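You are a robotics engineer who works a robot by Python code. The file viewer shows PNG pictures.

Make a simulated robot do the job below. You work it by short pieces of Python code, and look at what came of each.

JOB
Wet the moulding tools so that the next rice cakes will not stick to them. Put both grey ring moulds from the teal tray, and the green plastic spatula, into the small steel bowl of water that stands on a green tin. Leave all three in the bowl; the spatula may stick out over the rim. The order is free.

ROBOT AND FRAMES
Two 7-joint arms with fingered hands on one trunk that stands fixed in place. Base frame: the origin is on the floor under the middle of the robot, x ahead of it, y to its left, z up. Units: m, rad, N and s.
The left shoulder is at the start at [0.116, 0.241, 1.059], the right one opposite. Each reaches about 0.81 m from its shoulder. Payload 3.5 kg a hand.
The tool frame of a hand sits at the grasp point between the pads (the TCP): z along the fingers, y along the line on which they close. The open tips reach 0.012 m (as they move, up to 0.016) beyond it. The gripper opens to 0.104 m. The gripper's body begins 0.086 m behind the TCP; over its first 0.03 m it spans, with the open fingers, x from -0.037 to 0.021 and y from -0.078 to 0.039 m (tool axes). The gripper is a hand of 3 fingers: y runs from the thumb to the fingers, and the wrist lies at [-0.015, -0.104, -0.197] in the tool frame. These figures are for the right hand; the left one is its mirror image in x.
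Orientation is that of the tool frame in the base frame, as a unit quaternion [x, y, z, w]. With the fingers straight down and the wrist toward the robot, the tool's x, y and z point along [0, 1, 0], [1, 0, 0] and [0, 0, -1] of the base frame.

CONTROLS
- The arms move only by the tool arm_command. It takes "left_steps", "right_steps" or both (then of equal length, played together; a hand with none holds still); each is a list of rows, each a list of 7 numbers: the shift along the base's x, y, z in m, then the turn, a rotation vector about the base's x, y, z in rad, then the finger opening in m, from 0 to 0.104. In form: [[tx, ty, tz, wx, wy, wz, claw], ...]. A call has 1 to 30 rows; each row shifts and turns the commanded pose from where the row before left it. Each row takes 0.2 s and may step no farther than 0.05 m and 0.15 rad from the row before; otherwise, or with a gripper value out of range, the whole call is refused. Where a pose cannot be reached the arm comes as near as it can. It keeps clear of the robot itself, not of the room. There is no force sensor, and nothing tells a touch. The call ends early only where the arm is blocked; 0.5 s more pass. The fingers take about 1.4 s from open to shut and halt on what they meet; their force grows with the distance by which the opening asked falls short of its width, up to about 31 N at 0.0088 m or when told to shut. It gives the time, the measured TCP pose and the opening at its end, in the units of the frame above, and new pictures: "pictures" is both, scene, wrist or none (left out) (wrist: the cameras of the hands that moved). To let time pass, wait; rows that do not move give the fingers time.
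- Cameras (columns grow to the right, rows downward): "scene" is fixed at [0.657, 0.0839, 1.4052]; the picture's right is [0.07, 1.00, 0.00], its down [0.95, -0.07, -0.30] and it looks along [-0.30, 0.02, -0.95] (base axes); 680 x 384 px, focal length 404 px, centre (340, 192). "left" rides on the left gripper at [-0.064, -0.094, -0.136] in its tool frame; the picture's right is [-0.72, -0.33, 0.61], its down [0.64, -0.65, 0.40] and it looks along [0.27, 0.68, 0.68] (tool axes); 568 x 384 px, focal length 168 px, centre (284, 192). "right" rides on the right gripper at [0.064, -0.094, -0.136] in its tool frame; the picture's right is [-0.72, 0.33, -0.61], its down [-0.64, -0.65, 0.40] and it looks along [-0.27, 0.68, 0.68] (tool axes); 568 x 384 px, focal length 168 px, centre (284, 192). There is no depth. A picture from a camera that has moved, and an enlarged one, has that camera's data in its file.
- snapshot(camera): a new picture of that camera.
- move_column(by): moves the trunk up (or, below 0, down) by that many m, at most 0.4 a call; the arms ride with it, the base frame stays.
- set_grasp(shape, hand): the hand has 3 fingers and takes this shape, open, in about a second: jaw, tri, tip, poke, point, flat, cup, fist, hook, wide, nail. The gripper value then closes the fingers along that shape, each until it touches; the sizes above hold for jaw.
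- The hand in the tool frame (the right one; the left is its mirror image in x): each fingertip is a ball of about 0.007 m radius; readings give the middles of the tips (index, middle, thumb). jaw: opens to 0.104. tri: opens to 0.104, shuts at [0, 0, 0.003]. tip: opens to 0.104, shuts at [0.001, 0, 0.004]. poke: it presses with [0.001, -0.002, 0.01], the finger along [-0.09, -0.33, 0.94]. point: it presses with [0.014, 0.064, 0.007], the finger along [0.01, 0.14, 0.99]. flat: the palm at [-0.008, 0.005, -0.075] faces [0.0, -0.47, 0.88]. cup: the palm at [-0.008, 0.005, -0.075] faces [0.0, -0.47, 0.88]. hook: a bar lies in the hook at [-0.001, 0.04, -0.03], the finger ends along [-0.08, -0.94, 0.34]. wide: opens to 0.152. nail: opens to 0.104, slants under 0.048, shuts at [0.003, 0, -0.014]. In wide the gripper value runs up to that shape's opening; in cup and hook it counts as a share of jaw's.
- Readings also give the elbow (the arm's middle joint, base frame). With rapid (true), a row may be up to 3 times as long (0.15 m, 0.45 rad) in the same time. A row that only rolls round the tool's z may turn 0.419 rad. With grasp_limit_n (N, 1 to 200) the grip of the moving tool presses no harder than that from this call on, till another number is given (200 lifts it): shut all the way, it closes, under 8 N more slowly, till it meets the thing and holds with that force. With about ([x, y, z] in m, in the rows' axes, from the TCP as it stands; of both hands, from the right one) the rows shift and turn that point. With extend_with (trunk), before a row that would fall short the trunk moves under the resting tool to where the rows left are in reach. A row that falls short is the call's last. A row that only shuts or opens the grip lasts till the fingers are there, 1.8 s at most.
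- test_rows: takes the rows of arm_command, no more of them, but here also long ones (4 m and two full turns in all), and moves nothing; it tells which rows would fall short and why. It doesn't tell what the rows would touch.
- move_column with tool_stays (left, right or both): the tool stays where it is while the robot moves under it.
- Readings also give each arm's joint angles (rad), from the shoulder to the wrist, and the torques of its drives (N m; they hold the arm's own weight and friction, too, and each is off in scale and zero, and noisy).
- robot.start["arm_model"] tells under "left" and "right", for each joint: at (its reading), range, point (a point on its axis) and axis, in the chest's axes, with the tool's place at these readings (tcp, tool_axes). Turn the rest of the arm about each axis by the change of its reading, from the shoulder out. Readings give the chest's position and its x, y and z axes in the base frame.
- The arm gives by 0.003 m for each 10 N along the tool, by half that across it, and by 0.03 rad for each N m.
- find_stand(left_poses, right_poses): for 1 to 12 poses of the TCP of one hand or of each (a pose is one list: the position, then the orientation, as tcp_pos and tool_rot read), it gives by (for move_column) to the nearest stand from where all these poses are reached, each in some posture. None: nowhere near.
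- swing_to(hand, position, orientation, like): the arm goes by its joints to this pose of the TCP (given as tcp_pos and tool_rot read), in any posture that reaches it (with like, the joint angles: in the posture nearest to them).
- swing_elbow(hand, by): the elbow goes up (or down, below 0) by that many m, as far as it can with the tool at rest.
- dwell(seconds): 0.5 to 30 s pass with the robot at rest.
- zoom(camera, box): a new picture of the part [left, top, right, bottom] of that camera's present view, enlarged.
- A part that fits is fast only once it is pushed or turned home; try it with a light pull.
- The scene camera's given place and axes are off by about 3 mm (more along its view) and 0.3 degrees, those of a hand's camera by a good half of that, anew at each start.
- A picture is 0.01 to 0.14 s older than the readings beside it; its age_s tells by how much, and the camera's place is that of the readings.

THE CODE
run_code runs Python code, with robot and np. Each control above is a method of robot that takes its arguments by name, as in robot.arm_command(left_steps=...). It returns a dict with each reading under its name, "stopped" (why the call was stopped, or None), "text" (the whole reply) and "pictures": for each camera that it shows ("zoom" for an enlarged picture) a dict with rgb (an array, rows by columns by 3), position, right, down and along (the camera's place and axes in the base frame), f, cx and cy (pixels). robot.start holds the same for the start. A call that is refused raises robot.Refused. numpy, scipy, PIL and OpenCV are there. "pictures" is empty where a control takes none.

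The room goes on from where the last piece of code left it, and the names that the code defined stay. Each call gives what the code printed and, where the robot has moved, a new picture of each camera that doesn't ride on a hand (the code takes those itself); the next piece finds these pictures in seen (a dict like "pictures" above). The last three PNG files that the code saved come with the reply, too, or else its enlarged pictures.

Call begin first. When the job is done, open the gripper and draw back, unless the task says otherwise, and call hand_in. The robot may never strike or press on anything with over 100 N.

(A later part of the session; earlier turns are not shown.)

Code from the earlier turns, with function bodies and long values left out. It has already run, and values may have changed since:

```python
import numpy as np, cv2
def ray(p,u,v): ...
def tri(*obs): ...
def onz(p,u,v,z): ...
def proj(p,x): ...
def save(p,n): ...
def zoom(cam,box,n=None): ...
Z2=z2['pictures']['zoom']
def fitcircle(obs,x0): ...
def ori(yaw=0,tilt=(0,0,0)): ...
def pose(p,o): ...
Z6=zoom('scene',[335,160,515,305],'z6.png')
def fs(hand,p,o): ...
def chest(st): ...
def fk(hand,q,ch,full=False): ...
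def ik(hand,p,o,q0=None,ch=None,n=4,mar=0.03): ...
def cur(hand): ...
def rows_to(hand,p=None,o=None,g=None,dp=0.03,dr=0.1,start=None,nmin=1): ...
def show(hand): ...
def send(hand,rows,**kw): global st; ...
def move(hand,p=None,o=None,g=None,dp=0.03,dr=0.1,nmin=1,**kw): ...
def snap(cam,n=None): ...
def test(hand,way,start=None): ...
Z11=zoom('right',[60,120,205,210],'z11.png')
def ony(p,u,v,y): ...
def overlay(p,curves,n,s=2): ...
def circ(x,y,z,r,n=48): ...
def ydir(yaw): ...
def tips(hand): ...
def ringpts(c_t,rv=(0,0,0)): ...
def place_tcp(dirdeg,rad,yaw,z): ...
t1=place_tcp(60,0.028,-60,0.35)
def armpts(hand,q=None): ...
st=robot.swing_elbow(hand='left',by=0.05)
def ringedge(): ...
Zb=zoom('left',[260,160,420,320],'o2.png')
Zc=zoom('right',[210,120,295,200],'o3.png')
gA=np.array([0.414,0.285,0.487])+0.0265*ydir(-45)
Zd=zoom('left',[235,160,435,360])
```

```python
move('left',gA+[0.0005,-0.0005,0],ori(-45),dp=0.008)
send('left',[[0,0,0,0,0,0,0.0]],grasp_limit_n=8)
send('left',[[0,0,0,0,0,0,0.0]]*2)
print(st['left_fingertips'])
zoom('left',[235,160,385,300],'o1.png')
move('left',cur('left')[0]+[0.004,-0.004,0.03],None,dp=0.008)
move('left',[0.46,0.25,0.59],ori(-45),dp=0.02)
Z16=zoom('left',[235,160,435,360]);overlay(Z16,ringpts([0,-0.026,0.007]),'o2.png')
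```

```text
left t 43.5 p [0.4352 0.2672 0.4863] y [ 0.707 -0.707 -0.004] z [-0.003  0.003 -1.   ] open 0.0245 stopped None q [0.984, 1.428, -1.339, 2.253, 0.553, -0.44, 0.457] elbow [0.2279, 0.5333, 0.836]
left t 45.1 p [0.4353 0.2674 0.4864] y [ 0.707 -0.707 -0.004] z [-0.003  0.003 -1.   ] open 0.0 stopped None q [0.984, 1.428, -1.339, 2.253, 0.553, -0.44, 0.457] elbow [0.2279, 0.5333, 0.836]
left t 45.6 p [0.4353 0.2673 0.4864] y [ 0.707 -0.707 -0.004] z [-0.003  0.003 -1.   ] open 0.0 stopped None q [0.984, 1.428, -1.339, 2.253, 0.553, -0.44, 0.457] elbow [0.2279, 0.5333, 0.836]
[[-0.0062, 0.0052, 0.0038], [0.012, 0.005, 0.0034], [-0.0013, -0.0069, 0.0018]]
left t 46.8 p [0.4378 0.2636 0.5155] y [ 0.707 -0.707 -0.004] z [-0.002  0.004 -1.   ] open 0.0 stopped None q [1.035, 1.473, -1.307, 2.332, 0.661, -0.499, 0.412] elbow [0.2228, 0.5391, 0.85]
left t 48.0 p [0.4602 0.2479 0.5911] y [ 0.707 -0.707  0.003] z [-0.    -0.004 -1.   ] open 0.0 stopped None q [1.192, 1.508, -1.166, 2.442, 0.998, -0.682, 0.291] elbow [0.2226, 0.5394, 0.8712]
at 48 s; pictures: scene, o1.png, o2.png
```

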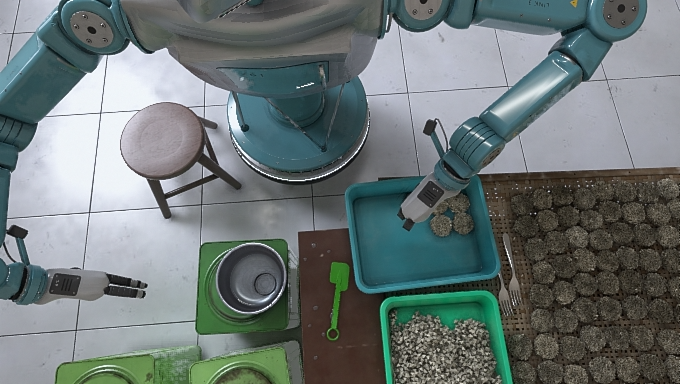

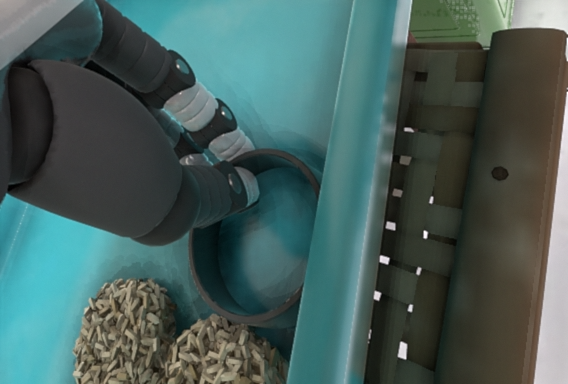

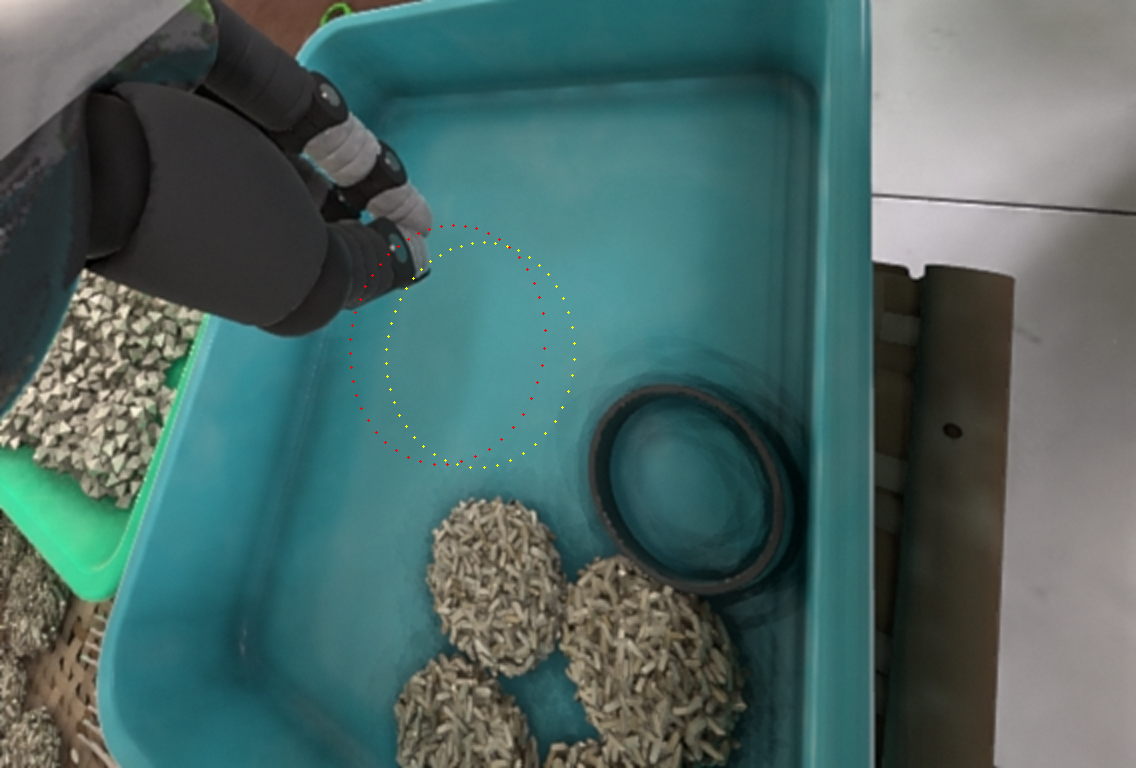

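```python
print(st['left_fingertips'])
send('left',[[0,0,0,0,0,0,0.026]])
print(st['left_fingertips'])
Zd=zoom('left',[300,230,400,340]);overlay(Zd,[(circ(0.414,0.286,0.489,0.0275),(255,0,0))],'o2.png')
print(Zd['age_s'])
```

```text
[[-0.0061, 0.0055, 0.0031], [0.0107, 0.0014, 0.0022], [-0.0001, -0.0033, 0.0032]]
left t 49.2 p [0.461  0.2486 0.5902] y [ 0.707 -0.707  0.003] z [-0.    -0.004 -1.   ] open 0.0248 stopped None q [1.19, 1.508, -1.168, 2.44, 0.997, -0.681, 0.291] elbow [0.2226, 0.5394, 0.8712]
[[-0.0057, 0.02, 0.0038], [0.0113, 0.0198, 0.004], [0.0002, -0.0209, 0.0034]]
0.033
at 49 s; pictures: scene, o2.png
```

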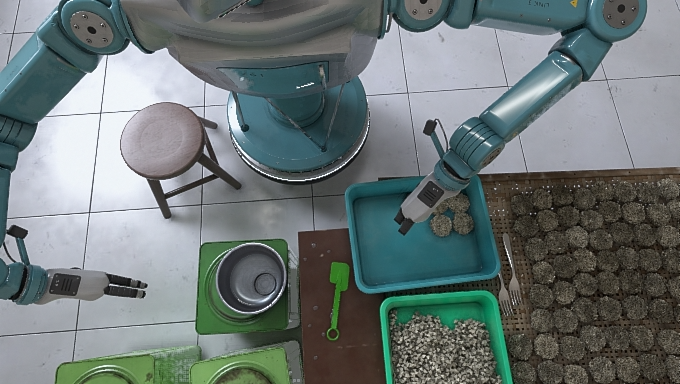

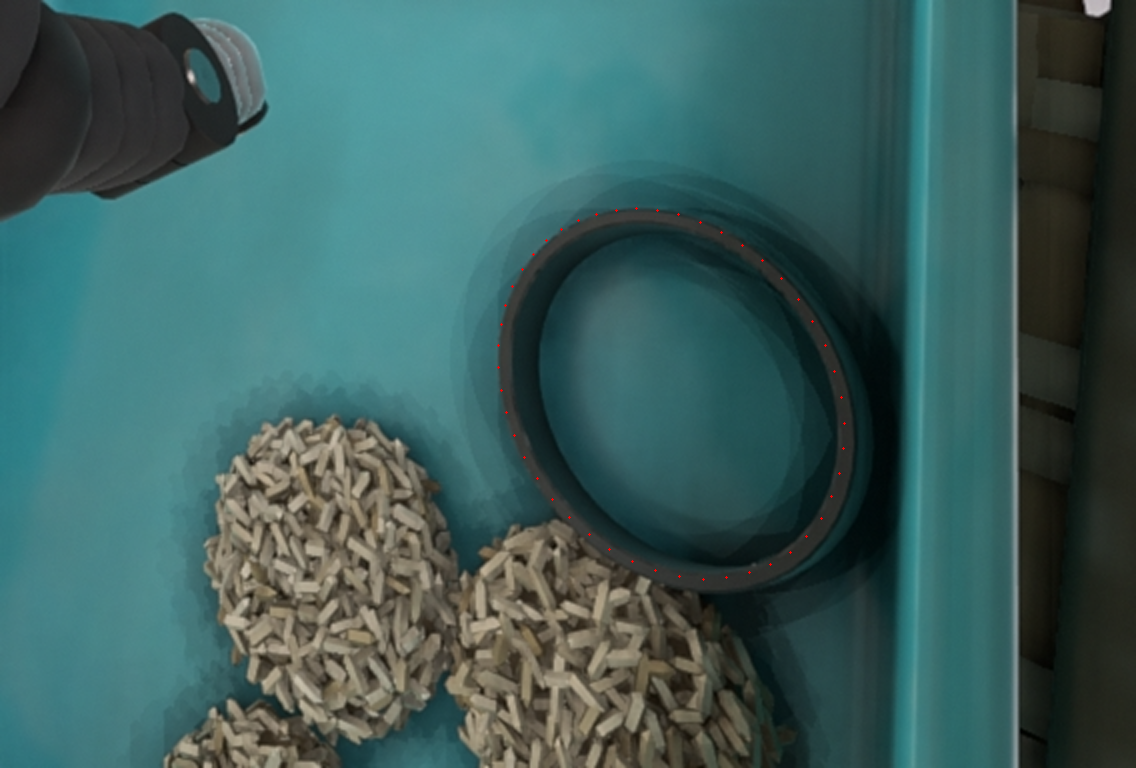

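```python
gA=np.array([0.4135,0.286,0.486])+0.0255*ydir(-45)
move('left',gA+[0,0,0.06],ori(-45),g=0.026,dp=0.02)
move('left',gA+[0,0,0.012],ori(-45),dp=0.012)
move('left',gA,ori(-45),dp=0.006)
ims=[zoom('left',[255,180,355,290])['rgb']]
send('left',[[0,0,0,0,0,0,0.0]],grasp_limit_n=16)
st=robot.dwell(seconds=1.0)
print(st['left_fingertips'])
ims.append(zoom('left',[255,180,355,290])['rgb'])
for k in range(2):
    send('left',[[0,0,0.002,0,0,0,0.0]]*2);print(st['left_fingertips'])
    ims.append(zoom('left',[255,180,355,290])['rgb'])
save(np.vstack([np.hstack(ims[:2]),np.hstack(ims[2:4])]),'o1.png')
```

```text
left t 50.2 p [0.4309 0.2686 0.5454] y [ 0.707 -0.707 -0.004] z [-0.002  0.004 -1.   ] open 0.0252 stopped None q [1.052, 1.569, -1.269, 2.41, 0.763, -0.499, 0.363] elbow [0.2094, 0.5413, 0.8744]
left t 51.5 p [0.4326 0.2685 0.4985] y [ 0.707 -0.707 -0.004] z [-0.002  0.004 -1.   ] open 0.0252 stopped None q [0.974, 1.461, -1.306, 2.29, 0.59, -0.449, 0.438] elbow [0.2233, 0.5389, 0.8456]
left t 52.6 p [0.4294 0.2674 0.4874] y [ 0.709 -0.705  0.013] z [ 0.008 -0.01  -1.   ] open 0.0252 stopped None q [0.941, 1.442, -1.309, 2.26, 0.522, -0.415, 0.478] elbow [0.2249, 0.5358, 0.8427]
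left t 54.1 p [0.4294 0.2673 0.4873] y [ 0.709 -0.705  0.013] z [ 0.008 -0.01  -1.   ] open 0.0007 stopped None q [0.941, 1.442, -1.309, 2.26, 0.52, -0.415, 0.48] elbow [0.2249, 0.5358, 0.8427]
[[-0.0026, 0.0032, 0.0041], [0.0104, 0.0034, 0.0032], [0.0007, -0.0081, 0.0017]]
left t 56.1 p [0.4304 0.2674 0.4907] y [ 0.709 -0.705  0.012] z [ 0.009 -0.007 -1.   ] open 0.0001 stopped None q [0.946, 1.45, -1.306, 2.271, 0.534, -0.421, 0.473] elbow [0.2232, 0.5366, 0.8429]
[[-0.0026, 0.0032, 0.0041], [0.0104, 0.0034, 0.0032], [0.0007, -0.0081, 0.0017]]
left t 56.9 p [0.4311 0.2661 0.4942] y [ 0.706 -0.708  0.01 ] z [ 0.006 -0.008 -1.   ] open 0.0001 stopped None q [0.951, 1.459, -1.304, 2.283, 0.546, -0.426, 0.468] elbow [0.2212, 0.5392, 0.8447]
[[-0.0017, 0.0028, 0.0039], [0.0104, 0.0034, 0.0032], [0.0007, -0.0081, 0.0017]]
at 57 s; pictures: scene, o1.png
```

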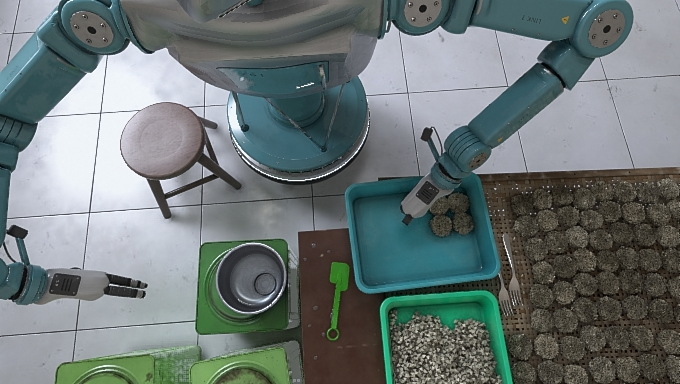

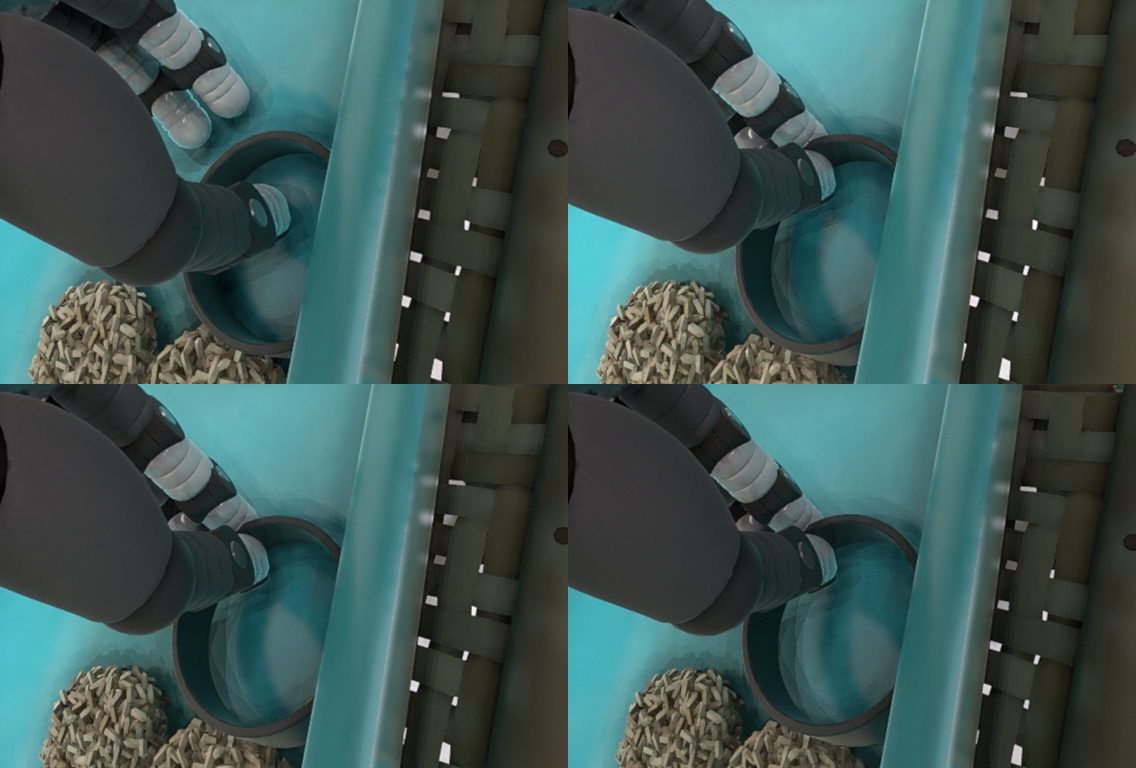

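```python
send('left',[[0.001,-0.001,0.004,0,0,0,0.0]]*5);print(st['left_fingertips'])
zoom('left',[255,180,355,290],'o1.png')
ft=np.array(st['left_fingertips'])
if ft[1,1]-ft[2,1]>0.009:
    move('left',[0.46,0.25,0.585],ori(-45),dp=0.01);print(st['left_fingertips'])
Z16=zoom('left',[255,180,355,290]);overlay(Z16,ringpts([0,-0.026,0.007]),'o2.png')
Z19=zoom('right',[270,0,350,80],'o3.png')
```

```text
left t 58.4 p [0.435  0.2613 0.5152] y [ 0.707 -0.707  0.009] z [ 0.007 -0.006 -1.   ] open 0.0001 stopped None q [0.991, 1.478, -1.279, 2.335, 0.627, -0.478, 0.433] elbow [0.2234, 0.5361, 0.855]
[[-0.0096, 0.0016, 0.0049], [0.011, 0.0051, 0.0036], [0.0002, -0.0078, 0.0021]]
left t 60.4 p [0.4601 0.2506 0.5854] y [ 0.703 -0.711  0.003] z [-0.003 -0.008 -1.   ] open 0.0001 stopped None q [1.15, 1.508, -1.147, 2.428, 0.997, -0.663, 0.269] elbow [0.2265, 0.5409, 0.8699]
[[-0.0047, 0.004, 0.005], [0.0113, 0.0043, 0.0034], [0.0004, -0.0067, 0.0015]]
at 60 s; pictures: scene, o1.png, o2.png, o3.png
```

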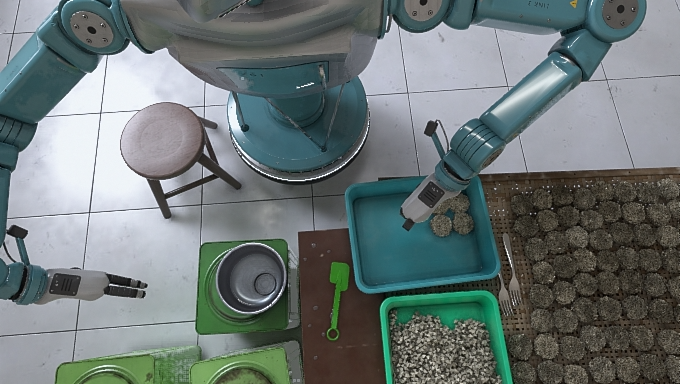

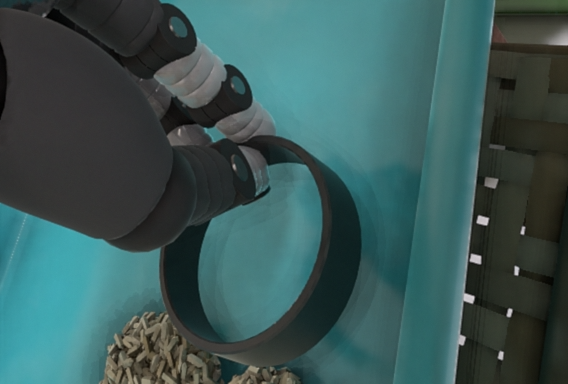

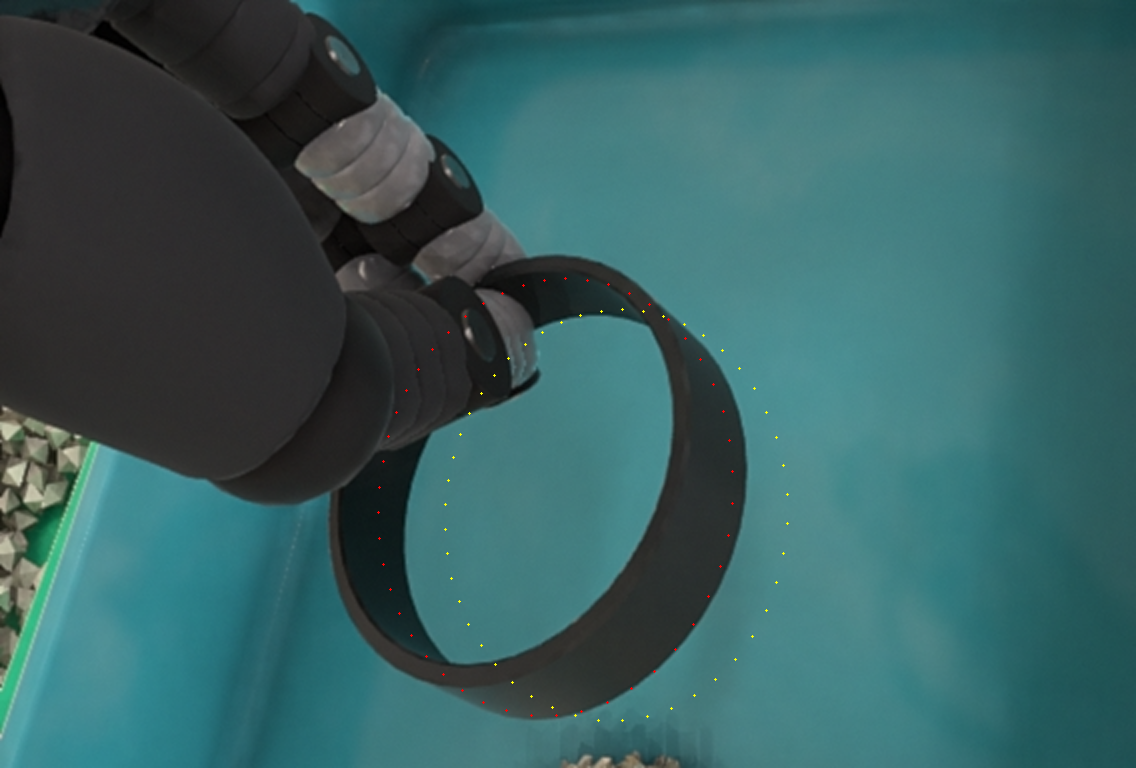

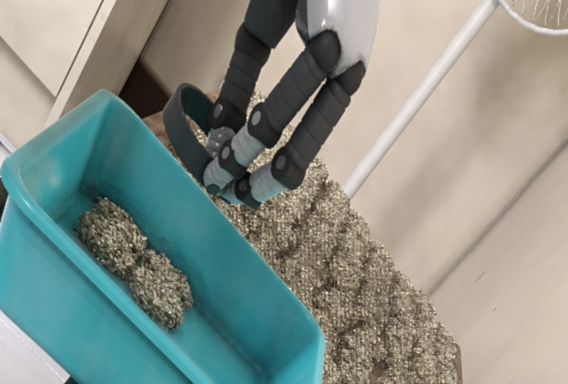

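```python
ims=[]
for k in range(4):
    st=robot.dwell(seconds=0.5);print(st['left_fingertips'],st['left_opening'])
    ims.append(zoom('left',[255,180,355,290])['rgb'])
save(np.vstack([np.hstack(ims[:2]),np.hstack(ims[2:4])]),'o1.png')
t2=place_tcp(240,0.031,0,0.355);print(t2)
test('left',[([t2[0],t2[1],0.585],ori(-5)),(t2,ori(-5))])
```

```text
[[-0.0047, 0.004, 0.005], [0.0113, 0.0043, 0.0034], [0.0004, -0.0067, 0.0015]] 0.0001
[[-0.0047, 0.004, 0.005], [0.0113, 0.0043, 0.0034], [0.0004, -0.0067, 0.0015]] 0.0001
[[-0.0082, 0.0026, 0.0043], [0.0104, 0.005, 0.005], [0.0004, -0.0078, 0.0014]] 0.0001
[[-0.0022, 0.0051, 0.0041], [0.0107, 0.0043, 0.0031], [0.0, -0.0067, 0.0025]] 0.0001
[ 0.5545     -0.14984679  0.355     ]
14 every row is in reach
left fingertips at the last pose, as now bent (base frame): [[0.56, -0.152, 0.35], [0.56, -0.139, 0.35], [0.548, -0.149, 0.352]]
at 62 s; pictures: scene, o1.png
```

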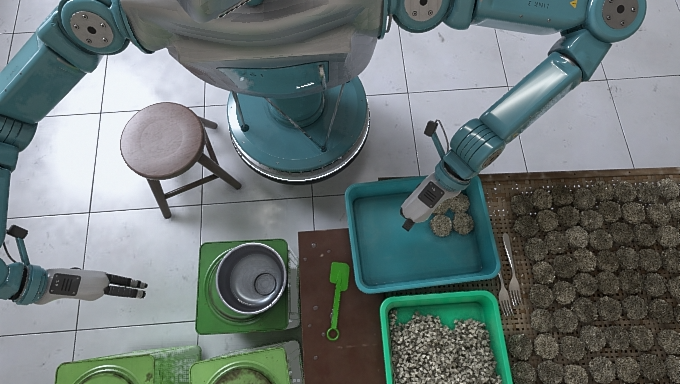

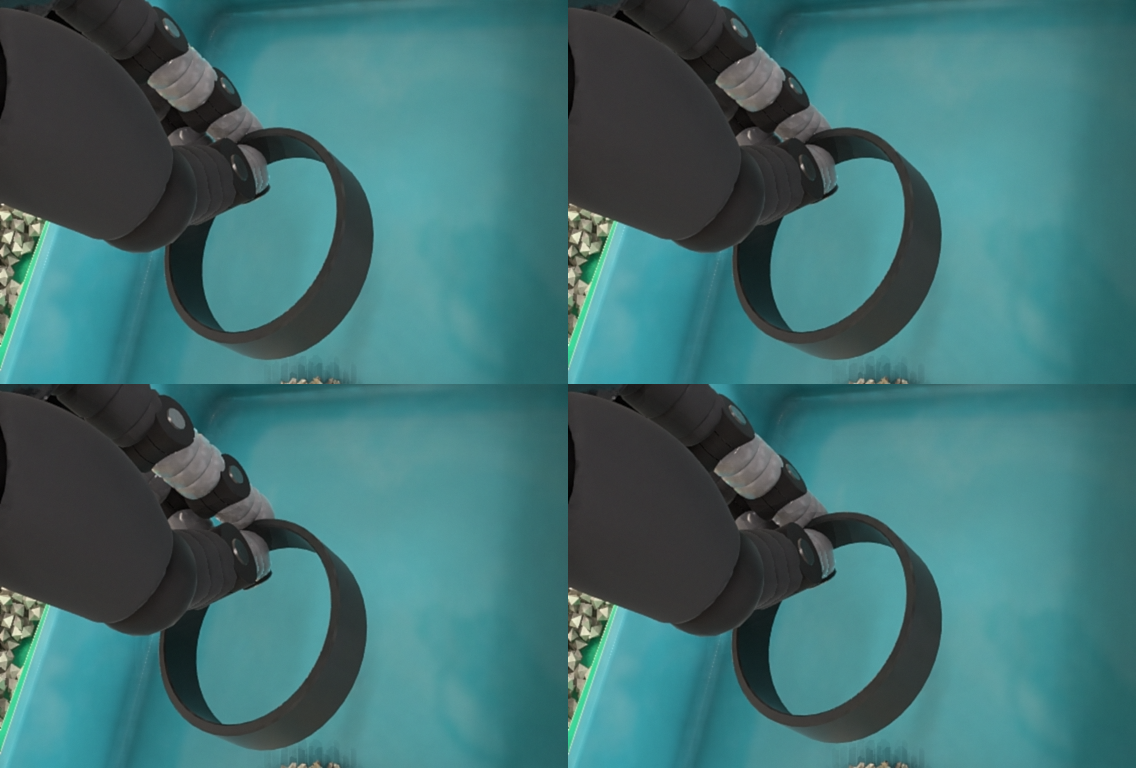

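```python
def held():
    ft=np.array(st['left_fingertips']);print(ft.tolist());return ft[1,1]-ft[2,1]>0.008
t2=np.array([0.547,-0.123,0.355])+0.031*ydir(241)+0.025*ydir(-5);print(t2)
rows=rows_to('left',[0.53,0.04,0.575],ori(-30),dp=0.03)
rows+=rows_to('left',[t2[0],-0.125,0.50],ori(-10),dp=0.03,start=(np.array([0.53,0.04,0.575]),ori(-30)))
send('left',rows)
if held():
    print(armpts('left'))
    move('left',[t2[0],t2[1],0.42],ori(-5),dp=0.02);held()
    print(armpts('left'))
Za=zoom('left',[230,150,430,350],'o1.png')
Zb=zoom('right',[205,105,315,205],'o2.png')
```

```text
[ 0.55687577 -0.1522921   0.355     ]
left t 66.0 p [ 0.5566 -0.125   0.4973] y [ 0.985 -0.17  -0.006] z [-0.005  0.003 -1.   ] open 0.0001 stopped None q [1.3, -0.101, -1.433, 1.445, 0.169, -1.47, 1.293] elbow [0.4081, 0.1843, 0.6924]
[[-0.0046, 0.0043, 0.0039], [0.0107, 0.0043, 0.0031], [-0.0001, -0.0084, 0.0017]]
[[ 0.188  0.174  0.896]
 [ 0.188  0.241  0.896]
 [ 0.253  0.232  0.833]
 [ 0.405  0.182  0.693]
 [ 0.436  0.095  0.68 ]
 [ 0.457 -0.093  0.695]
 [ 0.49  -0.098  0.651]]
left t 67.3 p [ 0.557  -0.1512  0.4196] y [ 0.996 -0.093 -0.004] z [-0.004  0.002 -1.   ] open 0.0001 stopped None q [1.236, -0.271, -1.539, 1.028, 0.101, -1.248, 1.438] elbow [0.3803, 0.1336, 0.6906]
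[[-0.0054, 0.0033, 0.0039], [0.0107, 0.0043, 0.0031], [-0.0001, -0.0084, 0.0017]]
[[ 0.188  0.174  0.897]
 [ 0.188  0.241  0.897]
 [ 0.247  0.216  0.833]
 [ 0.38   0.132  0.689]
 [ 0.416  0.054  0.652]
 [ 0.455 -0.128  0.619]
 [ 0.487 -0.131  0.574]]
at 67 s; pictures: scene, o1.png, o2.png
```

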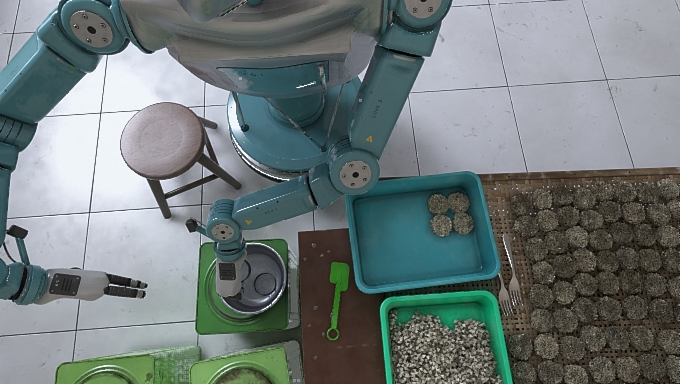

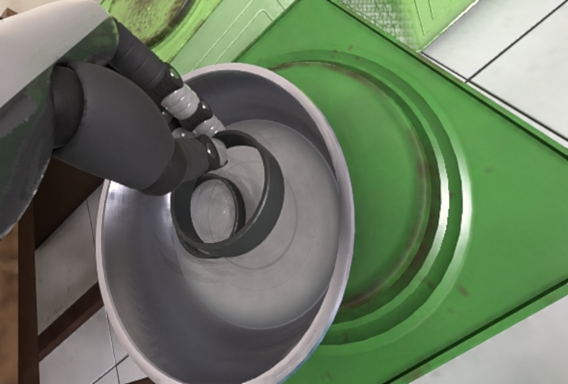

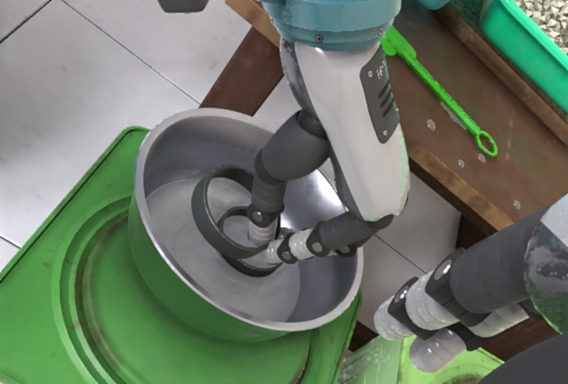

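```python
test('left',[([t2[0],t2[1],0.356],ori(-5))])
move('left',[t2[0],t2[1],0.37],ori(-5),dp=0.012);held()
move('left',[t2[0],t2[1],0.356],ori(-5),dp=0.005);held()
print(armpts('left')[3:6])
Za=zoom('left',[230,150,430,350],'o1.png')
Zb=zoom('right',[205,105,315,205],'o2.png')
```

```text
2 every row is in reach
left fingertips at the last pose, as now bent (base frame): [[0.559, -0.158, 0.354], [0.562, -0.142, 0.354], [0.549, -0.152, 0.356]]
left t 68.7 p [ 0.5558 -0.1525  0.3723] y [ 0.997 -0.083  0.004] z [ 0.004  0.001 -1.   ] open 0.0001 stopped None q [1.171, -0.358, -1.566, 0.756, 0.031, -1.065, 1.485] elbow [0.3605, 0.111, 0.6834]
[[-0.0054, 0.0033, 0.0039], [0.0107, 0.0043, 0.0031], [-0.0001, -0.0084, 0.0017]]
left t 69.8 p [ 0.5582 -0.1518  0.356 ] y [ 0.997 -0.083  0.004] z [ 0.004  0.001 -1.   ] open 0.0001 stopped None q [1.152, -0.414, -1.571, 0.606, 0.014, -0.97, 1.496] elbow [0.3501, 0.0897, 0.6898]
[[-0.0054, 0.0033, 0.0039], [0.0107, 0.0043, 0.0031], [-0.0001, -0.0084, 0.0017]]
[[ 0.35   0.093  0.688]
 [ 0.393  0.032  0.631]
 [ 0.454 -0.129  0.553]]
at 70 s; pictures: scene, o1.png, o2.png
```

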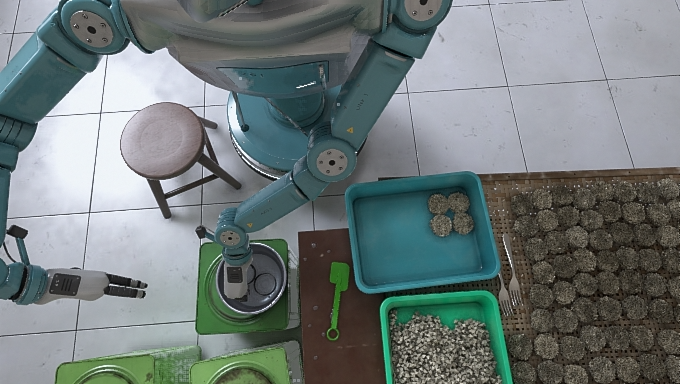

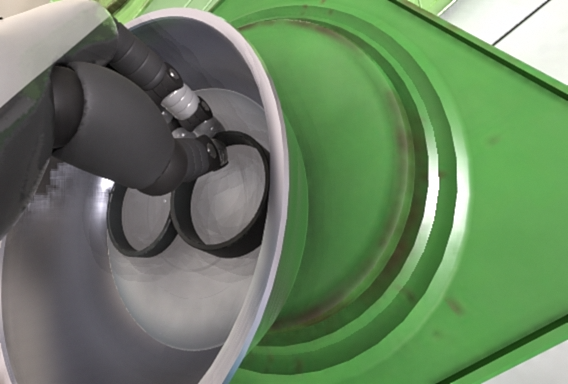

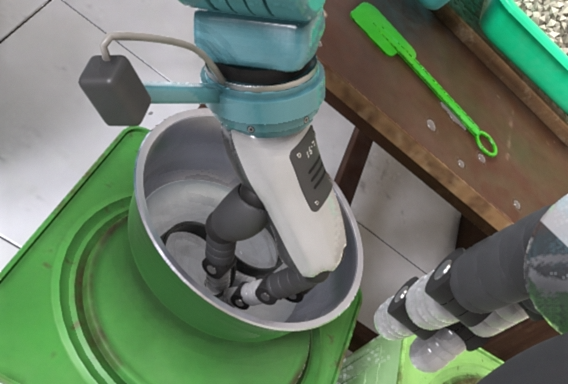

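```python
send('left',[[0,0,-0.001,0,0,0,0.0]])
send('left',[[0,0,0,0,0,0,0.008],[0,0,0,0,0,0,0.016]])
Za=zoom('left',[230,150,430,350],'o1.png')
move('left',cur('left')[0]+[0,0.002,0.03],None,dp=0.008)
move('left',[0.555,-0.13,0.47],ori(-10),dp=0.02)
Zb=zoom('left',[230,170,400,340],'o2.png')
Zc=zoom('right',[210,120,295,200],'o3.png')
```

```text
left t 70.3 p [ 0.558  -0.1529  0.3554] y [ 0.997 -0.083  0.004] z [ 0.004  0.001 -1.   ] open 0.0001 stopped None q [1.15, -0.417, -1.571, 0.595, 0.012, -0.963, 1.497] elbow [0.348, 0.0898, 0.6884]
left t 72.1 p [ 0.5579 -0.1528  0.3554] y [ 0.997 -0.083  0.004] z [ 0.004  0.001 -1.   ] open 0.0159 stopped None q [1.15, -0.417, -1.571, 0.597, 0.012, -0.963, 1.497] elbow [0.348, 0.0898, 0.6884]
left t 73.2 p [ 0.5586 -0.1503  0.3842] y [ 0.997 -0.083  0.006] z [ 0.006 -0.    -1.   ] open 0.0162 stopped None q [1.176, -0.323, -1.539, 0.845, 0.03, -1.117, 1.463] elbow [0.3644, 0.1199, 0.6833]
left t 74.7 p [ 0.5566 -0.131   0.4711] y [ 0.985 -0.17  -0.003] z [-0.003 -0.003 -1.   ] open 0.0162 stopped None q [1.279, -0.117, -1.477, 1.363, 0.15, -1.388, 1.326] elbow [0.3999, 0.1773, 0.6926]
at 75 s; pictures: scene, o1.png, o2.png, o3.png
```

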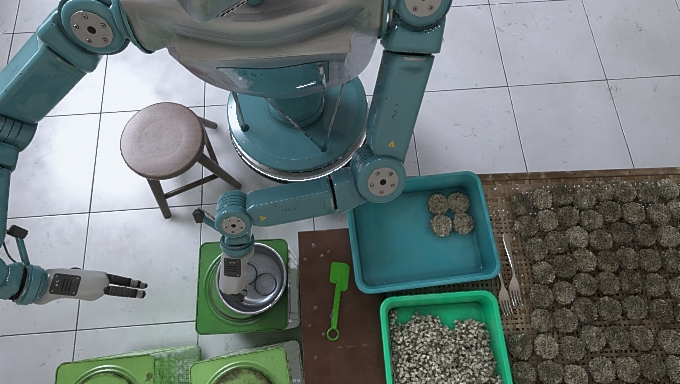

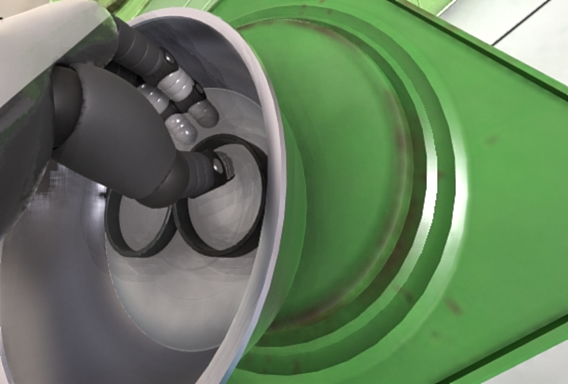

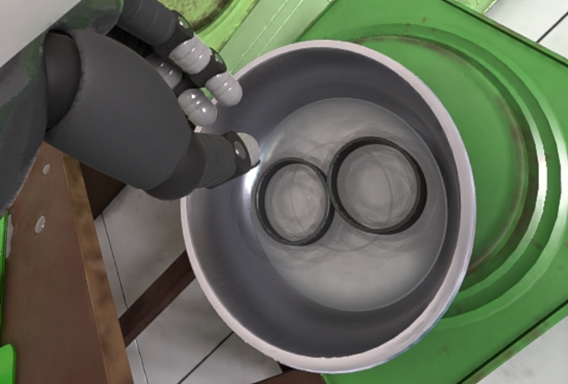

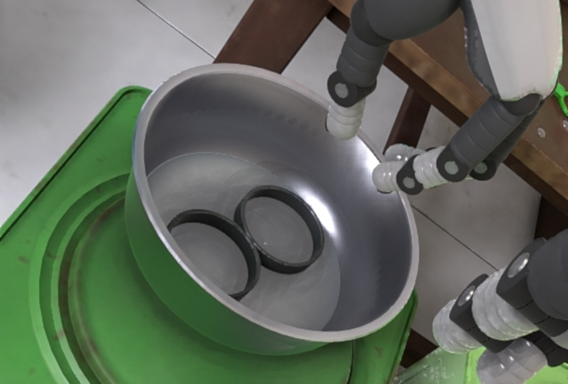

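```python
print('rings',onz(Zb,293,202,0.356).round(4),onz(Zb,381,185,0.356).round(4))
print('rim',fitcircle([(Zb,[(180,200),(320,40),(476,215),(335,373)]),(Zc,[(132,150),(215,64),(418,245),(340,343)])],[0.546,-0.12,0.40,0.085]))
move('left',[0.555,-0.10,0.60],ori(-25),dp=0.03)
move('left',[0.60,0.28,0.66],ori(-60),dp=0.035)
tipS=np.array([0.5325,0.0955,0.452]);axS=ydir(-10.1)
gS=tipS+0.08*axS;print(gS)
test('right',[(gS+[0,0,0.13],ori(80)),(gS,ori(80))])
```

```text
rings [ 0.5587 -0.0968  0.356 ] [ 0.5281 -0.1485  0.356 ]
rim (array([ 0.5487, -0.1206,  0.4011,  0.087 ]), array([ 0.0018,  0.0007, -0.0004, -0.0005,  0.0005, -0.0002, -0.002 ,
        0.0001]))
left t 76.1 p [ 0.5551 -0.0981  0.6016] y [ 0.906 -0.424  0.004] z [ 0.004 -0.002 -1.   ] open 0.0162 stopped None q [1.546, 0.079, -1.4, 1.798, 0.49, -1.52, 1.129] elbow [0.4531, 0.2384, 0.749]
left t 79.0 p [0.5965 0.2806 0.6584] y [ 0.493 -0.87  -0.002] z [-0.002  0.001 -1.   ] open 0.0162 stopped None q [1.571, 1.196, -1.094, 1.845, 1.71, -1.054, -0.524] elbow [0.3143, 0.5134, 0.8476]
[0.61126025 0.08147066 0.452     ]
12 every row is in reach
right fingertips at the last pose, as now bent (base frame): [[0.614, 0.14, 0.45], [0.631, 0.138, 0.449], [0.6, 0.024, 0.452]]
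at 79 s; pictures: scene
```

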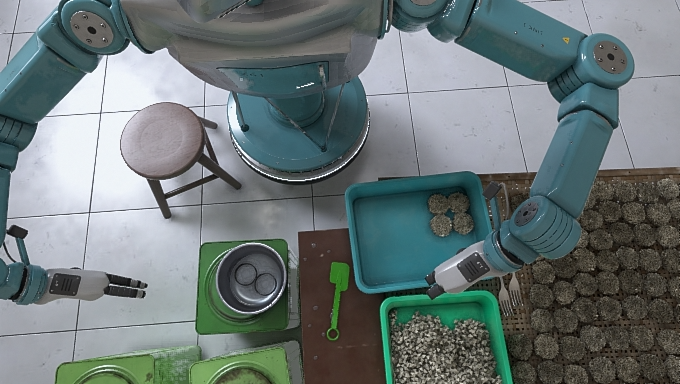

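```python
gS=tipS+0.095*axS;print(gS)
move('right',[0.60,0.0,0.60],ori(80),dp=0.035)
st=robot.set_grasp(shape='nail',hand='right');print(st['right_fingertips'])
move('right',None,None,g=0.022);print(st['right_fingertips'])
move('right',[gS[0],gS[1]-0.01,0.57],ori(80),dp=0.025)
for uv in ((160,330),(168,344),(180,351),(195,354),(155,310),(140,180)): print(uv,onz(Z6,*uv,0.533).round(3))
L2=snap('left');c=proj(L2,np.array(st['right_tcp_pos'])+[0,0,0.02]);print(c)
Z20=zoom('left',[c[0]-70,max(0,c[1]-70),c[0]+70,max(0,c[1]-70)+130],'o1.png')
Z21=zoom('right',[140,150,360,340],'o2.png')
```

```text
[0.6260278  0.07884016 0.452     ]
right t 81.5 p [0.5961 0.001  0.6011] y [ 0.173  0.985 -0.   ] z [-0.002  0.    -1.   ] open 0.1037 stopped None q [1.295, 0.264, -0.817, 1.634, 1.08, -1.407, -0.456] elbow [0.4134, -0.3001, 0.7045]
[[0.0004, 0.0579, 0.0028], [-0.0093, -0.0038, -0.0454], [0.0003, -0.0593, 0.0023]]
right t 84.7 p [5.960e-01 1.000e-04 5.991e-01] y [0.173 0.985 0.002] z [ 0.     0.002 -1.   ] open 0.0218 stopped None q [1.292, 0.267, -0.815, 1.639, 1.08, -1.405, -0.457] elbow [0.4128, -0.2962, 0.7038]
[[0.0026, 0.0175, -0.0138], [-0.0086, -0.0044, -0.047], [0.0021, -0.0177, -0.0162]]
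right t 86.0 p [0.6276 0.0677 0.5716] y [0.171 0.985 0.002] z [ 0.     0.002 -1.   ] open 0.022 stopped None q [1.367, 0.045, -0.878, 1.286, 1.016, -1.286, -0.548] elbow [0.4306, -0.233, 0.7142]
(160, 330) [0.591 0.125 0.533]
(168, 344) [0.603 0.13  0.533]
(180, 351) [0.609 0.139 0.533]
(195, 354) [0.612 0.151 0.533]
(155, 310) [0.575 0.122 0.533]
(140, 180) [0.469 0.119 0.533]
[303.5429668  132.13229618]
at 86 s; pictures: scene, o1.png, o2.png
```

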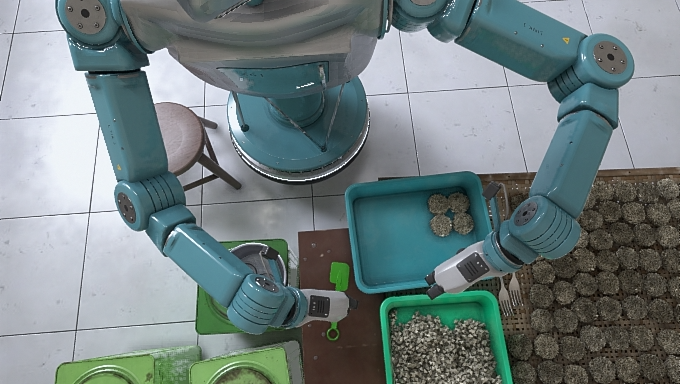

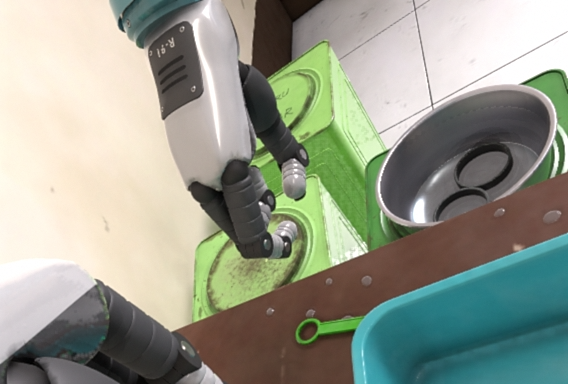

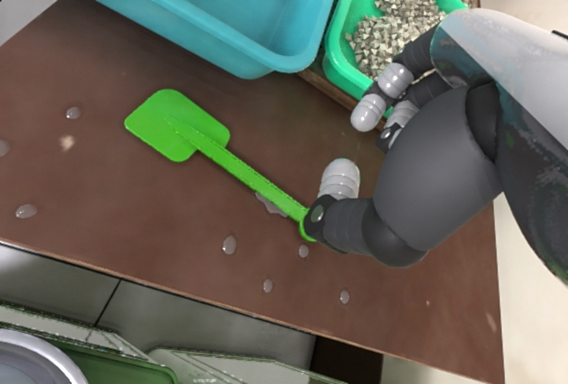

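```python
def greenline(p,z=0.4535):
    im=p['rgb'].astype(int);m=(im[...,1]>im[...,0]+35)&(im[...,1]>im[...,2]+60)
    vs,us=np.nonzero(m);P=np.array([onz(p,u,v,z) for u,v in zip(us,vs)])
    d=P-tipS;s=d@axS;l=d@ydir(79.9)
    for s0 in (0.01,0.03,0.05,0.07,0.09,0.11,0.13):
        k=(abs(s-s0)<0.004)&(abs(l)<0.03)
        if k.sum()>10: print(s0,np.percentile(l[k],[1,99]).round(4),end='; ')
    k=(abs(l)<0.03)&(s>-0.02)&(s<0.2);print('s',np.percentile(s[k],[0.05,99.95]).round(4))
for p in (Z21,Z2,Z11): greenline(p)
gS=tipS+0.098*axS
o80=ori(80)
def tcp_for(mid): return np.array(mid)-o80.apply([0.0024,0,-0.015])
move('right',tcp_for([gS[0],gS[1],0.485]),o80,dp=0.015)
print(tips('right').round(4))
Z22=zoom('right',[170,160,330,310]);greenline(Z22)
overlay(Z22,[(np.array([tipS+s*axS+[0,0,0.002] for s in np.arange(0,0.172,0.004)]),(255,0,0)),(tips('right')[[0,2]],(255,255,0))],'o2.png')
L2=snap('left');c=proj(L2,np.array(st['right_tcp_pos'])+[0,0,0.04])
Z20=zoom('left',[c[0]-50,max(0,c[1]-50),c[0]+50,max(0,c[1]-50)+90],'o1.png')
zoom('scene',[290,240,410,350],'o3.png')
```

```text
0.01 [-0.0188  0.0228]; 0.03 [-0.0191  0.0238]; 0.05 [-0.0162  0.0237]; 0.07 [-0.0029  0.0096]; 0.09 [-0.0033  0.0093]; 0.11 [-0.0032  0.0089]; 0.13 [-0.0037  0.0088]; s [0.0019 0.1666]
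0.01 [-0.0216  0.0197]; 0.03 [-0.022  0.02 ]; 0.05 [-0.0161  0.02  ]; 0.07 [-0.0069  0.0049]; 0.09 [-0.0071  0.0046]; 0.11 [-0.0073  0.0044]; 0.13 [-0.0076  0.0041]; s [-0.      0.1715]
0.01 [-0.0206  0.0213]; 0.03 [-0.0208  0.0215]; 0.05 [-0.0048  0.0214]; 0.07 [-0.0048  0.0073]; 0.09 [-0.005   0.0071]; 0.11 [-0.0052  0.0068]; 0.13 [-0.0058  0.0066]; s [-0.0015  0.1691]
right t 87.8 p [0.6323 0.0788 0.4708] y [ 0.171  0.985 -0.008] z [-0.003 -0.008 -1.   ] open 0.022 stopped None q [1.319, -0.033, -0.988, 0.953, 1.063, -1.023, -0.749] elbow [0.4205, -0.2037, 0.7033]
[[0.6333 0.0971 0.4847]
 [0.6405 0.0743 0.5176]
 [0.6274 0.0605 0.486 ]]
0.01 [-0.0206  0.0209]; 0.03 [-0.0208  0.0215]; 0.05 [-0.0149  0.0214]; 0.07 [-0.0049  0.0079]; 0.09 [-0.0051  0.0076]; 0.13 [-0.0023  0.0069]; s [0.0005 0.1378]
at 88 s; pictures: scene, o2.png, o1.png, o3.png
```

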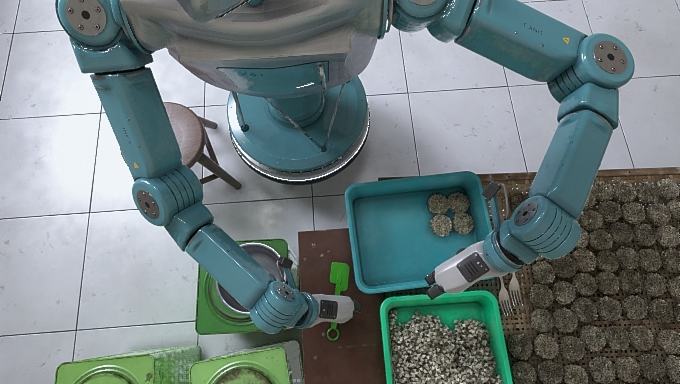

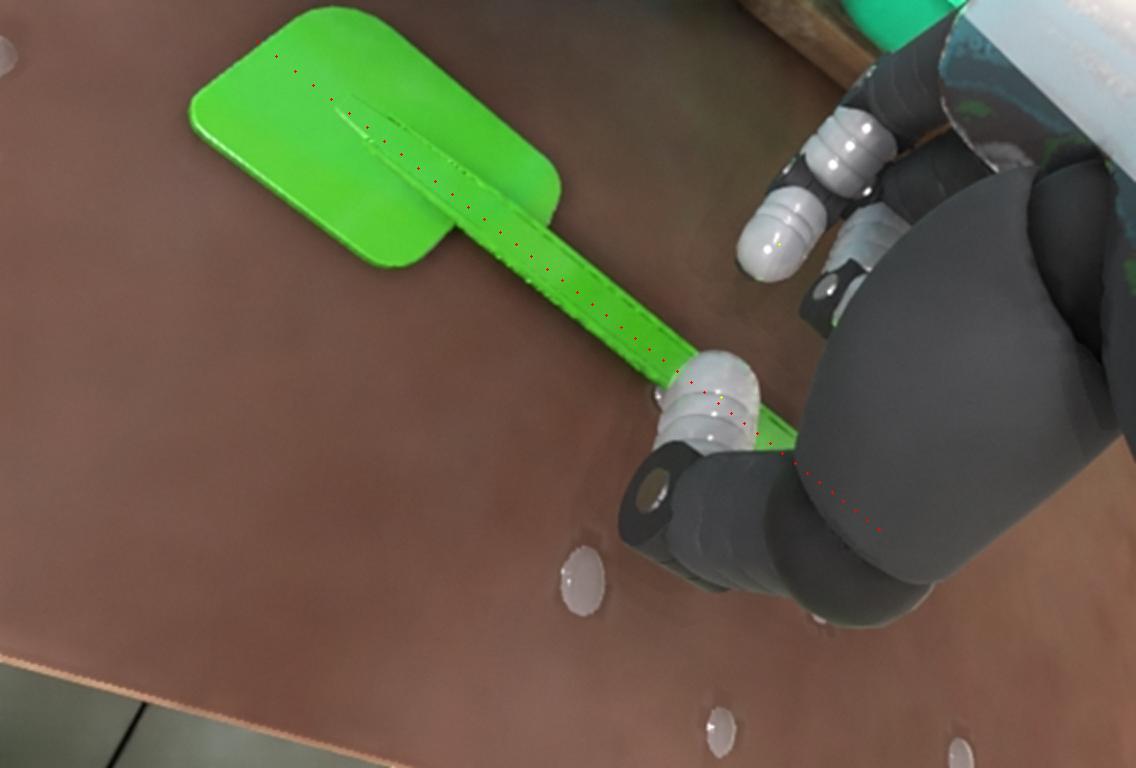

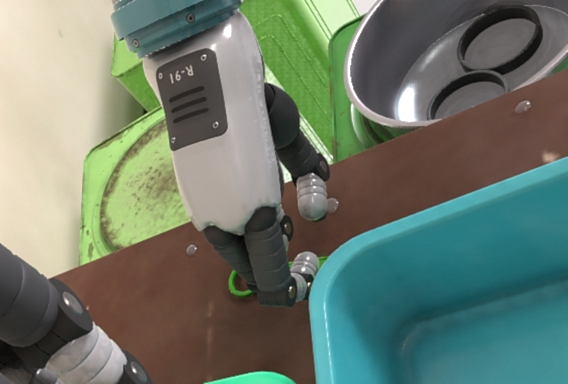

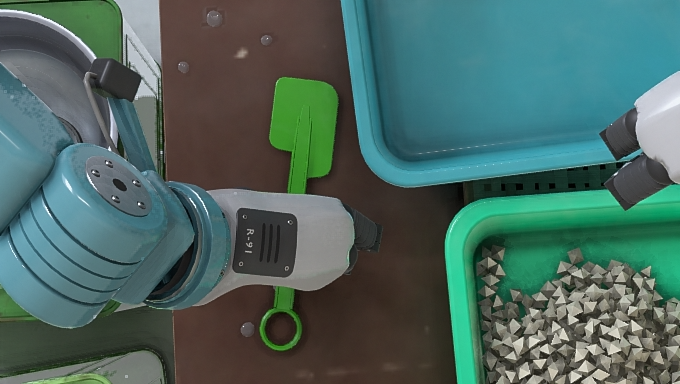

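```python
tg=tcp_for(gS+0.001*ydir(80));tg[2]=0.452
move('right',tg,o80,dp=0.006)
print(st['right_fingertips'],st['right_joint torques'])
for k in range(5):
    send('right',[[0,0,-0.002,0,0,0,0.022]])
    print(st['right_fingertips'],st['right_joint torques'],tips('right')[[0,2],2].round(4))
    if tips('right')[0,2]<0.4585: break
Z22=zoom('right',[190,170,310,280],'o2.png')
```

```text
right t 88.8 p [0.6305 0.0796 0.4526] y [ 0.173  0.985 -0.   ] z [-0.002  0.    -1.   ] open 0.022 stopped None q [1.339, -0.026, -1.082, 0.895, 1.157, -0.935, -0.775] elbow [0.4202, -0.2033, 0.7083]
[[0.0022, 0.0181, -0.014], [-0.0088, -0.0034, -0.0468], [0.0017, -0.019, -0.015]] [12.59, -3.37, 2.72, 3.13, 0.53, 0.48, -0.05]
right t 89.3 p [0.6298 0.0789 0.4484] y [ 0.173  0.985 -0.   ] z [-0.002  0.    -1.   ] open 0.022 stopped None q [1.339, -0.031, -1.08, 0.885, 1.161, -0.932, -0.785] elbow [0.4235, -0.2063, 0.7062]
[[0.0022, 0.0181, -0.014], [-0.0088, -0.0034, -0.0468], [0.0017, -0.019, -0.015]] [12.19, -3.24, 2.8, 3.56, 0.37, 0.46, 0.02] [0.4624 0.4634]
right t 89.9 p [0.6312 0.0787 0.4464] y [ 0.171  0.985 -0.002] z [-0.    -0.002 -1.   ] open 0.022 stopped None q [1.351, -0.026, -1.117, 0.874, 1.192, -0.913, -0.784] elbow [0.4247, -0.2069, 0.7089]
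[[0.0022, 0.0181, -0.014], [-0.0088, -0.0034, -0.0468], [0.0017, -0.019, -0.015]] [12.13, -3.75, 3.23, 3.2, 0.53, 0.44, -0.06] [0.4604 0.4614]
right t 90.5 p [0.63   0.0799 0.4459] y [ 0.173  0.985 -0.   ] z [-0.002  0.    -1.   ] open 0.022 stopped None q [1.347, -0.026, -1.117, 0.874, 1.192, -0.909, -0.785] elbow [0.4208, -0.2074, 0.7038]
[[0.0022, 0.0181, -0.014], [-0.0088, -0.0034, -0.0468], [0.0017, -0.019, -0.015]] [12.36, -3.2, 2.95, 3.55, 0.39, 0.44, 0.03] [0.4599 0.4609]
right t 91.0 p [0.6317 0.0793 0.4434] y [ 0.173  0.985 -0.   ] z [-0.002  0.    -1.   ] open 0.022 stopped None q [1.347, -0.033, -1.114, 0.857, 1.196, -0.906, -0.799] elbow [0.4247, -0.2041, 0.7048]
[[0.0022, 0.0181, -0.014], [-0.0088, -0.0034, -0.0468], [0.0017, -0.019, -0.015]] [12.13, -4.09, 3.06, 3.13, 0.48, 0.42, -0.01] [0.4574 0.4584]
at 91 s; pictures: scene, o2.png
```

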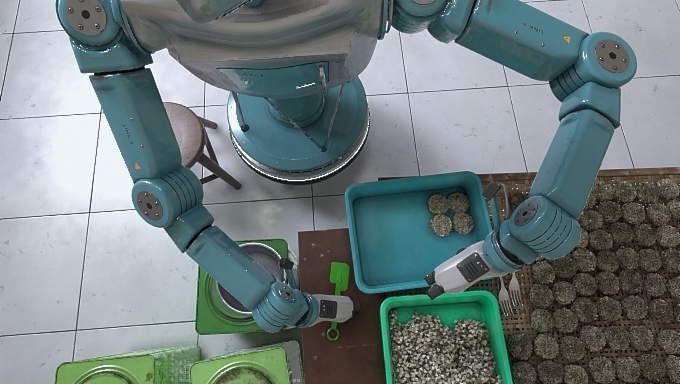

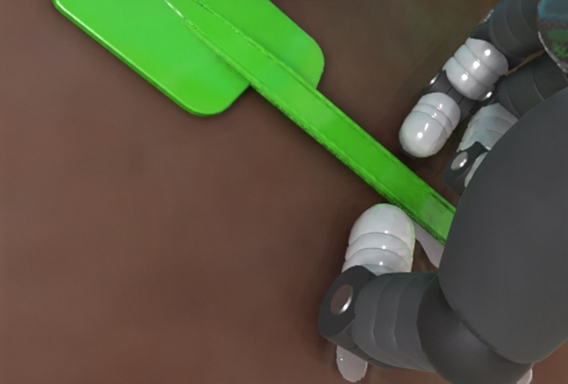

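```python
for k in range(4):
    send('right',[[0,0,-0.0015,0,0,0,0.022]])
    print(st['right_fingertips'],st['right_joint torques'],tips('right')[[0,2],2].round(4))
    if st['right_joint torques'][0]<11.0 or st['right_fingertips'][0][2]<-0.015: break
Z22=zoom('right',[190,170,310,280],'o2.png')
```

```text
right t 91.6 p [0.6315 0.0802 0.4438] y [ 0.171  0.985 -0.   ] z [-0.002  0.    -1.   ] open 0.0221 stopped None q [1.363, -0.03, -1.154, 0.848, 1.232, -0.885, -0.798] elbow [0.425, -0.2056, 0.7131]
[[0.0022, 0.0181, -0.014], [-0.0088, -0.0034, -0.0468], [0.0017, -0.019, -0.015]] [12.03, -2.67, 2.29, 2.41, 0.4, 0.27, -0.03] [0.4578 0.4588]
right t 92.1 p [0.6315 0.0801 0.4435] y [0.171 0.985 0.002] z [-0.002  0.002 -1.   ] open 0.0224 stopped None q [1.361, -0.03, -1.152, 0.848, 1.234, -0.883, -0.801] elbow [0.4231, -0.2069, 0.7102]
[[0.0022, 0.0181, -0.014], [-0.0088, -0.0034, -0.0468], [0.0017, -0.019, -0.015]] [10.73, -2.08, 2.28, 1.81, 0.12, 0.08, -0.11] [0.4575 0.4585]
at 92 s; pictures: scene, o2.png
```

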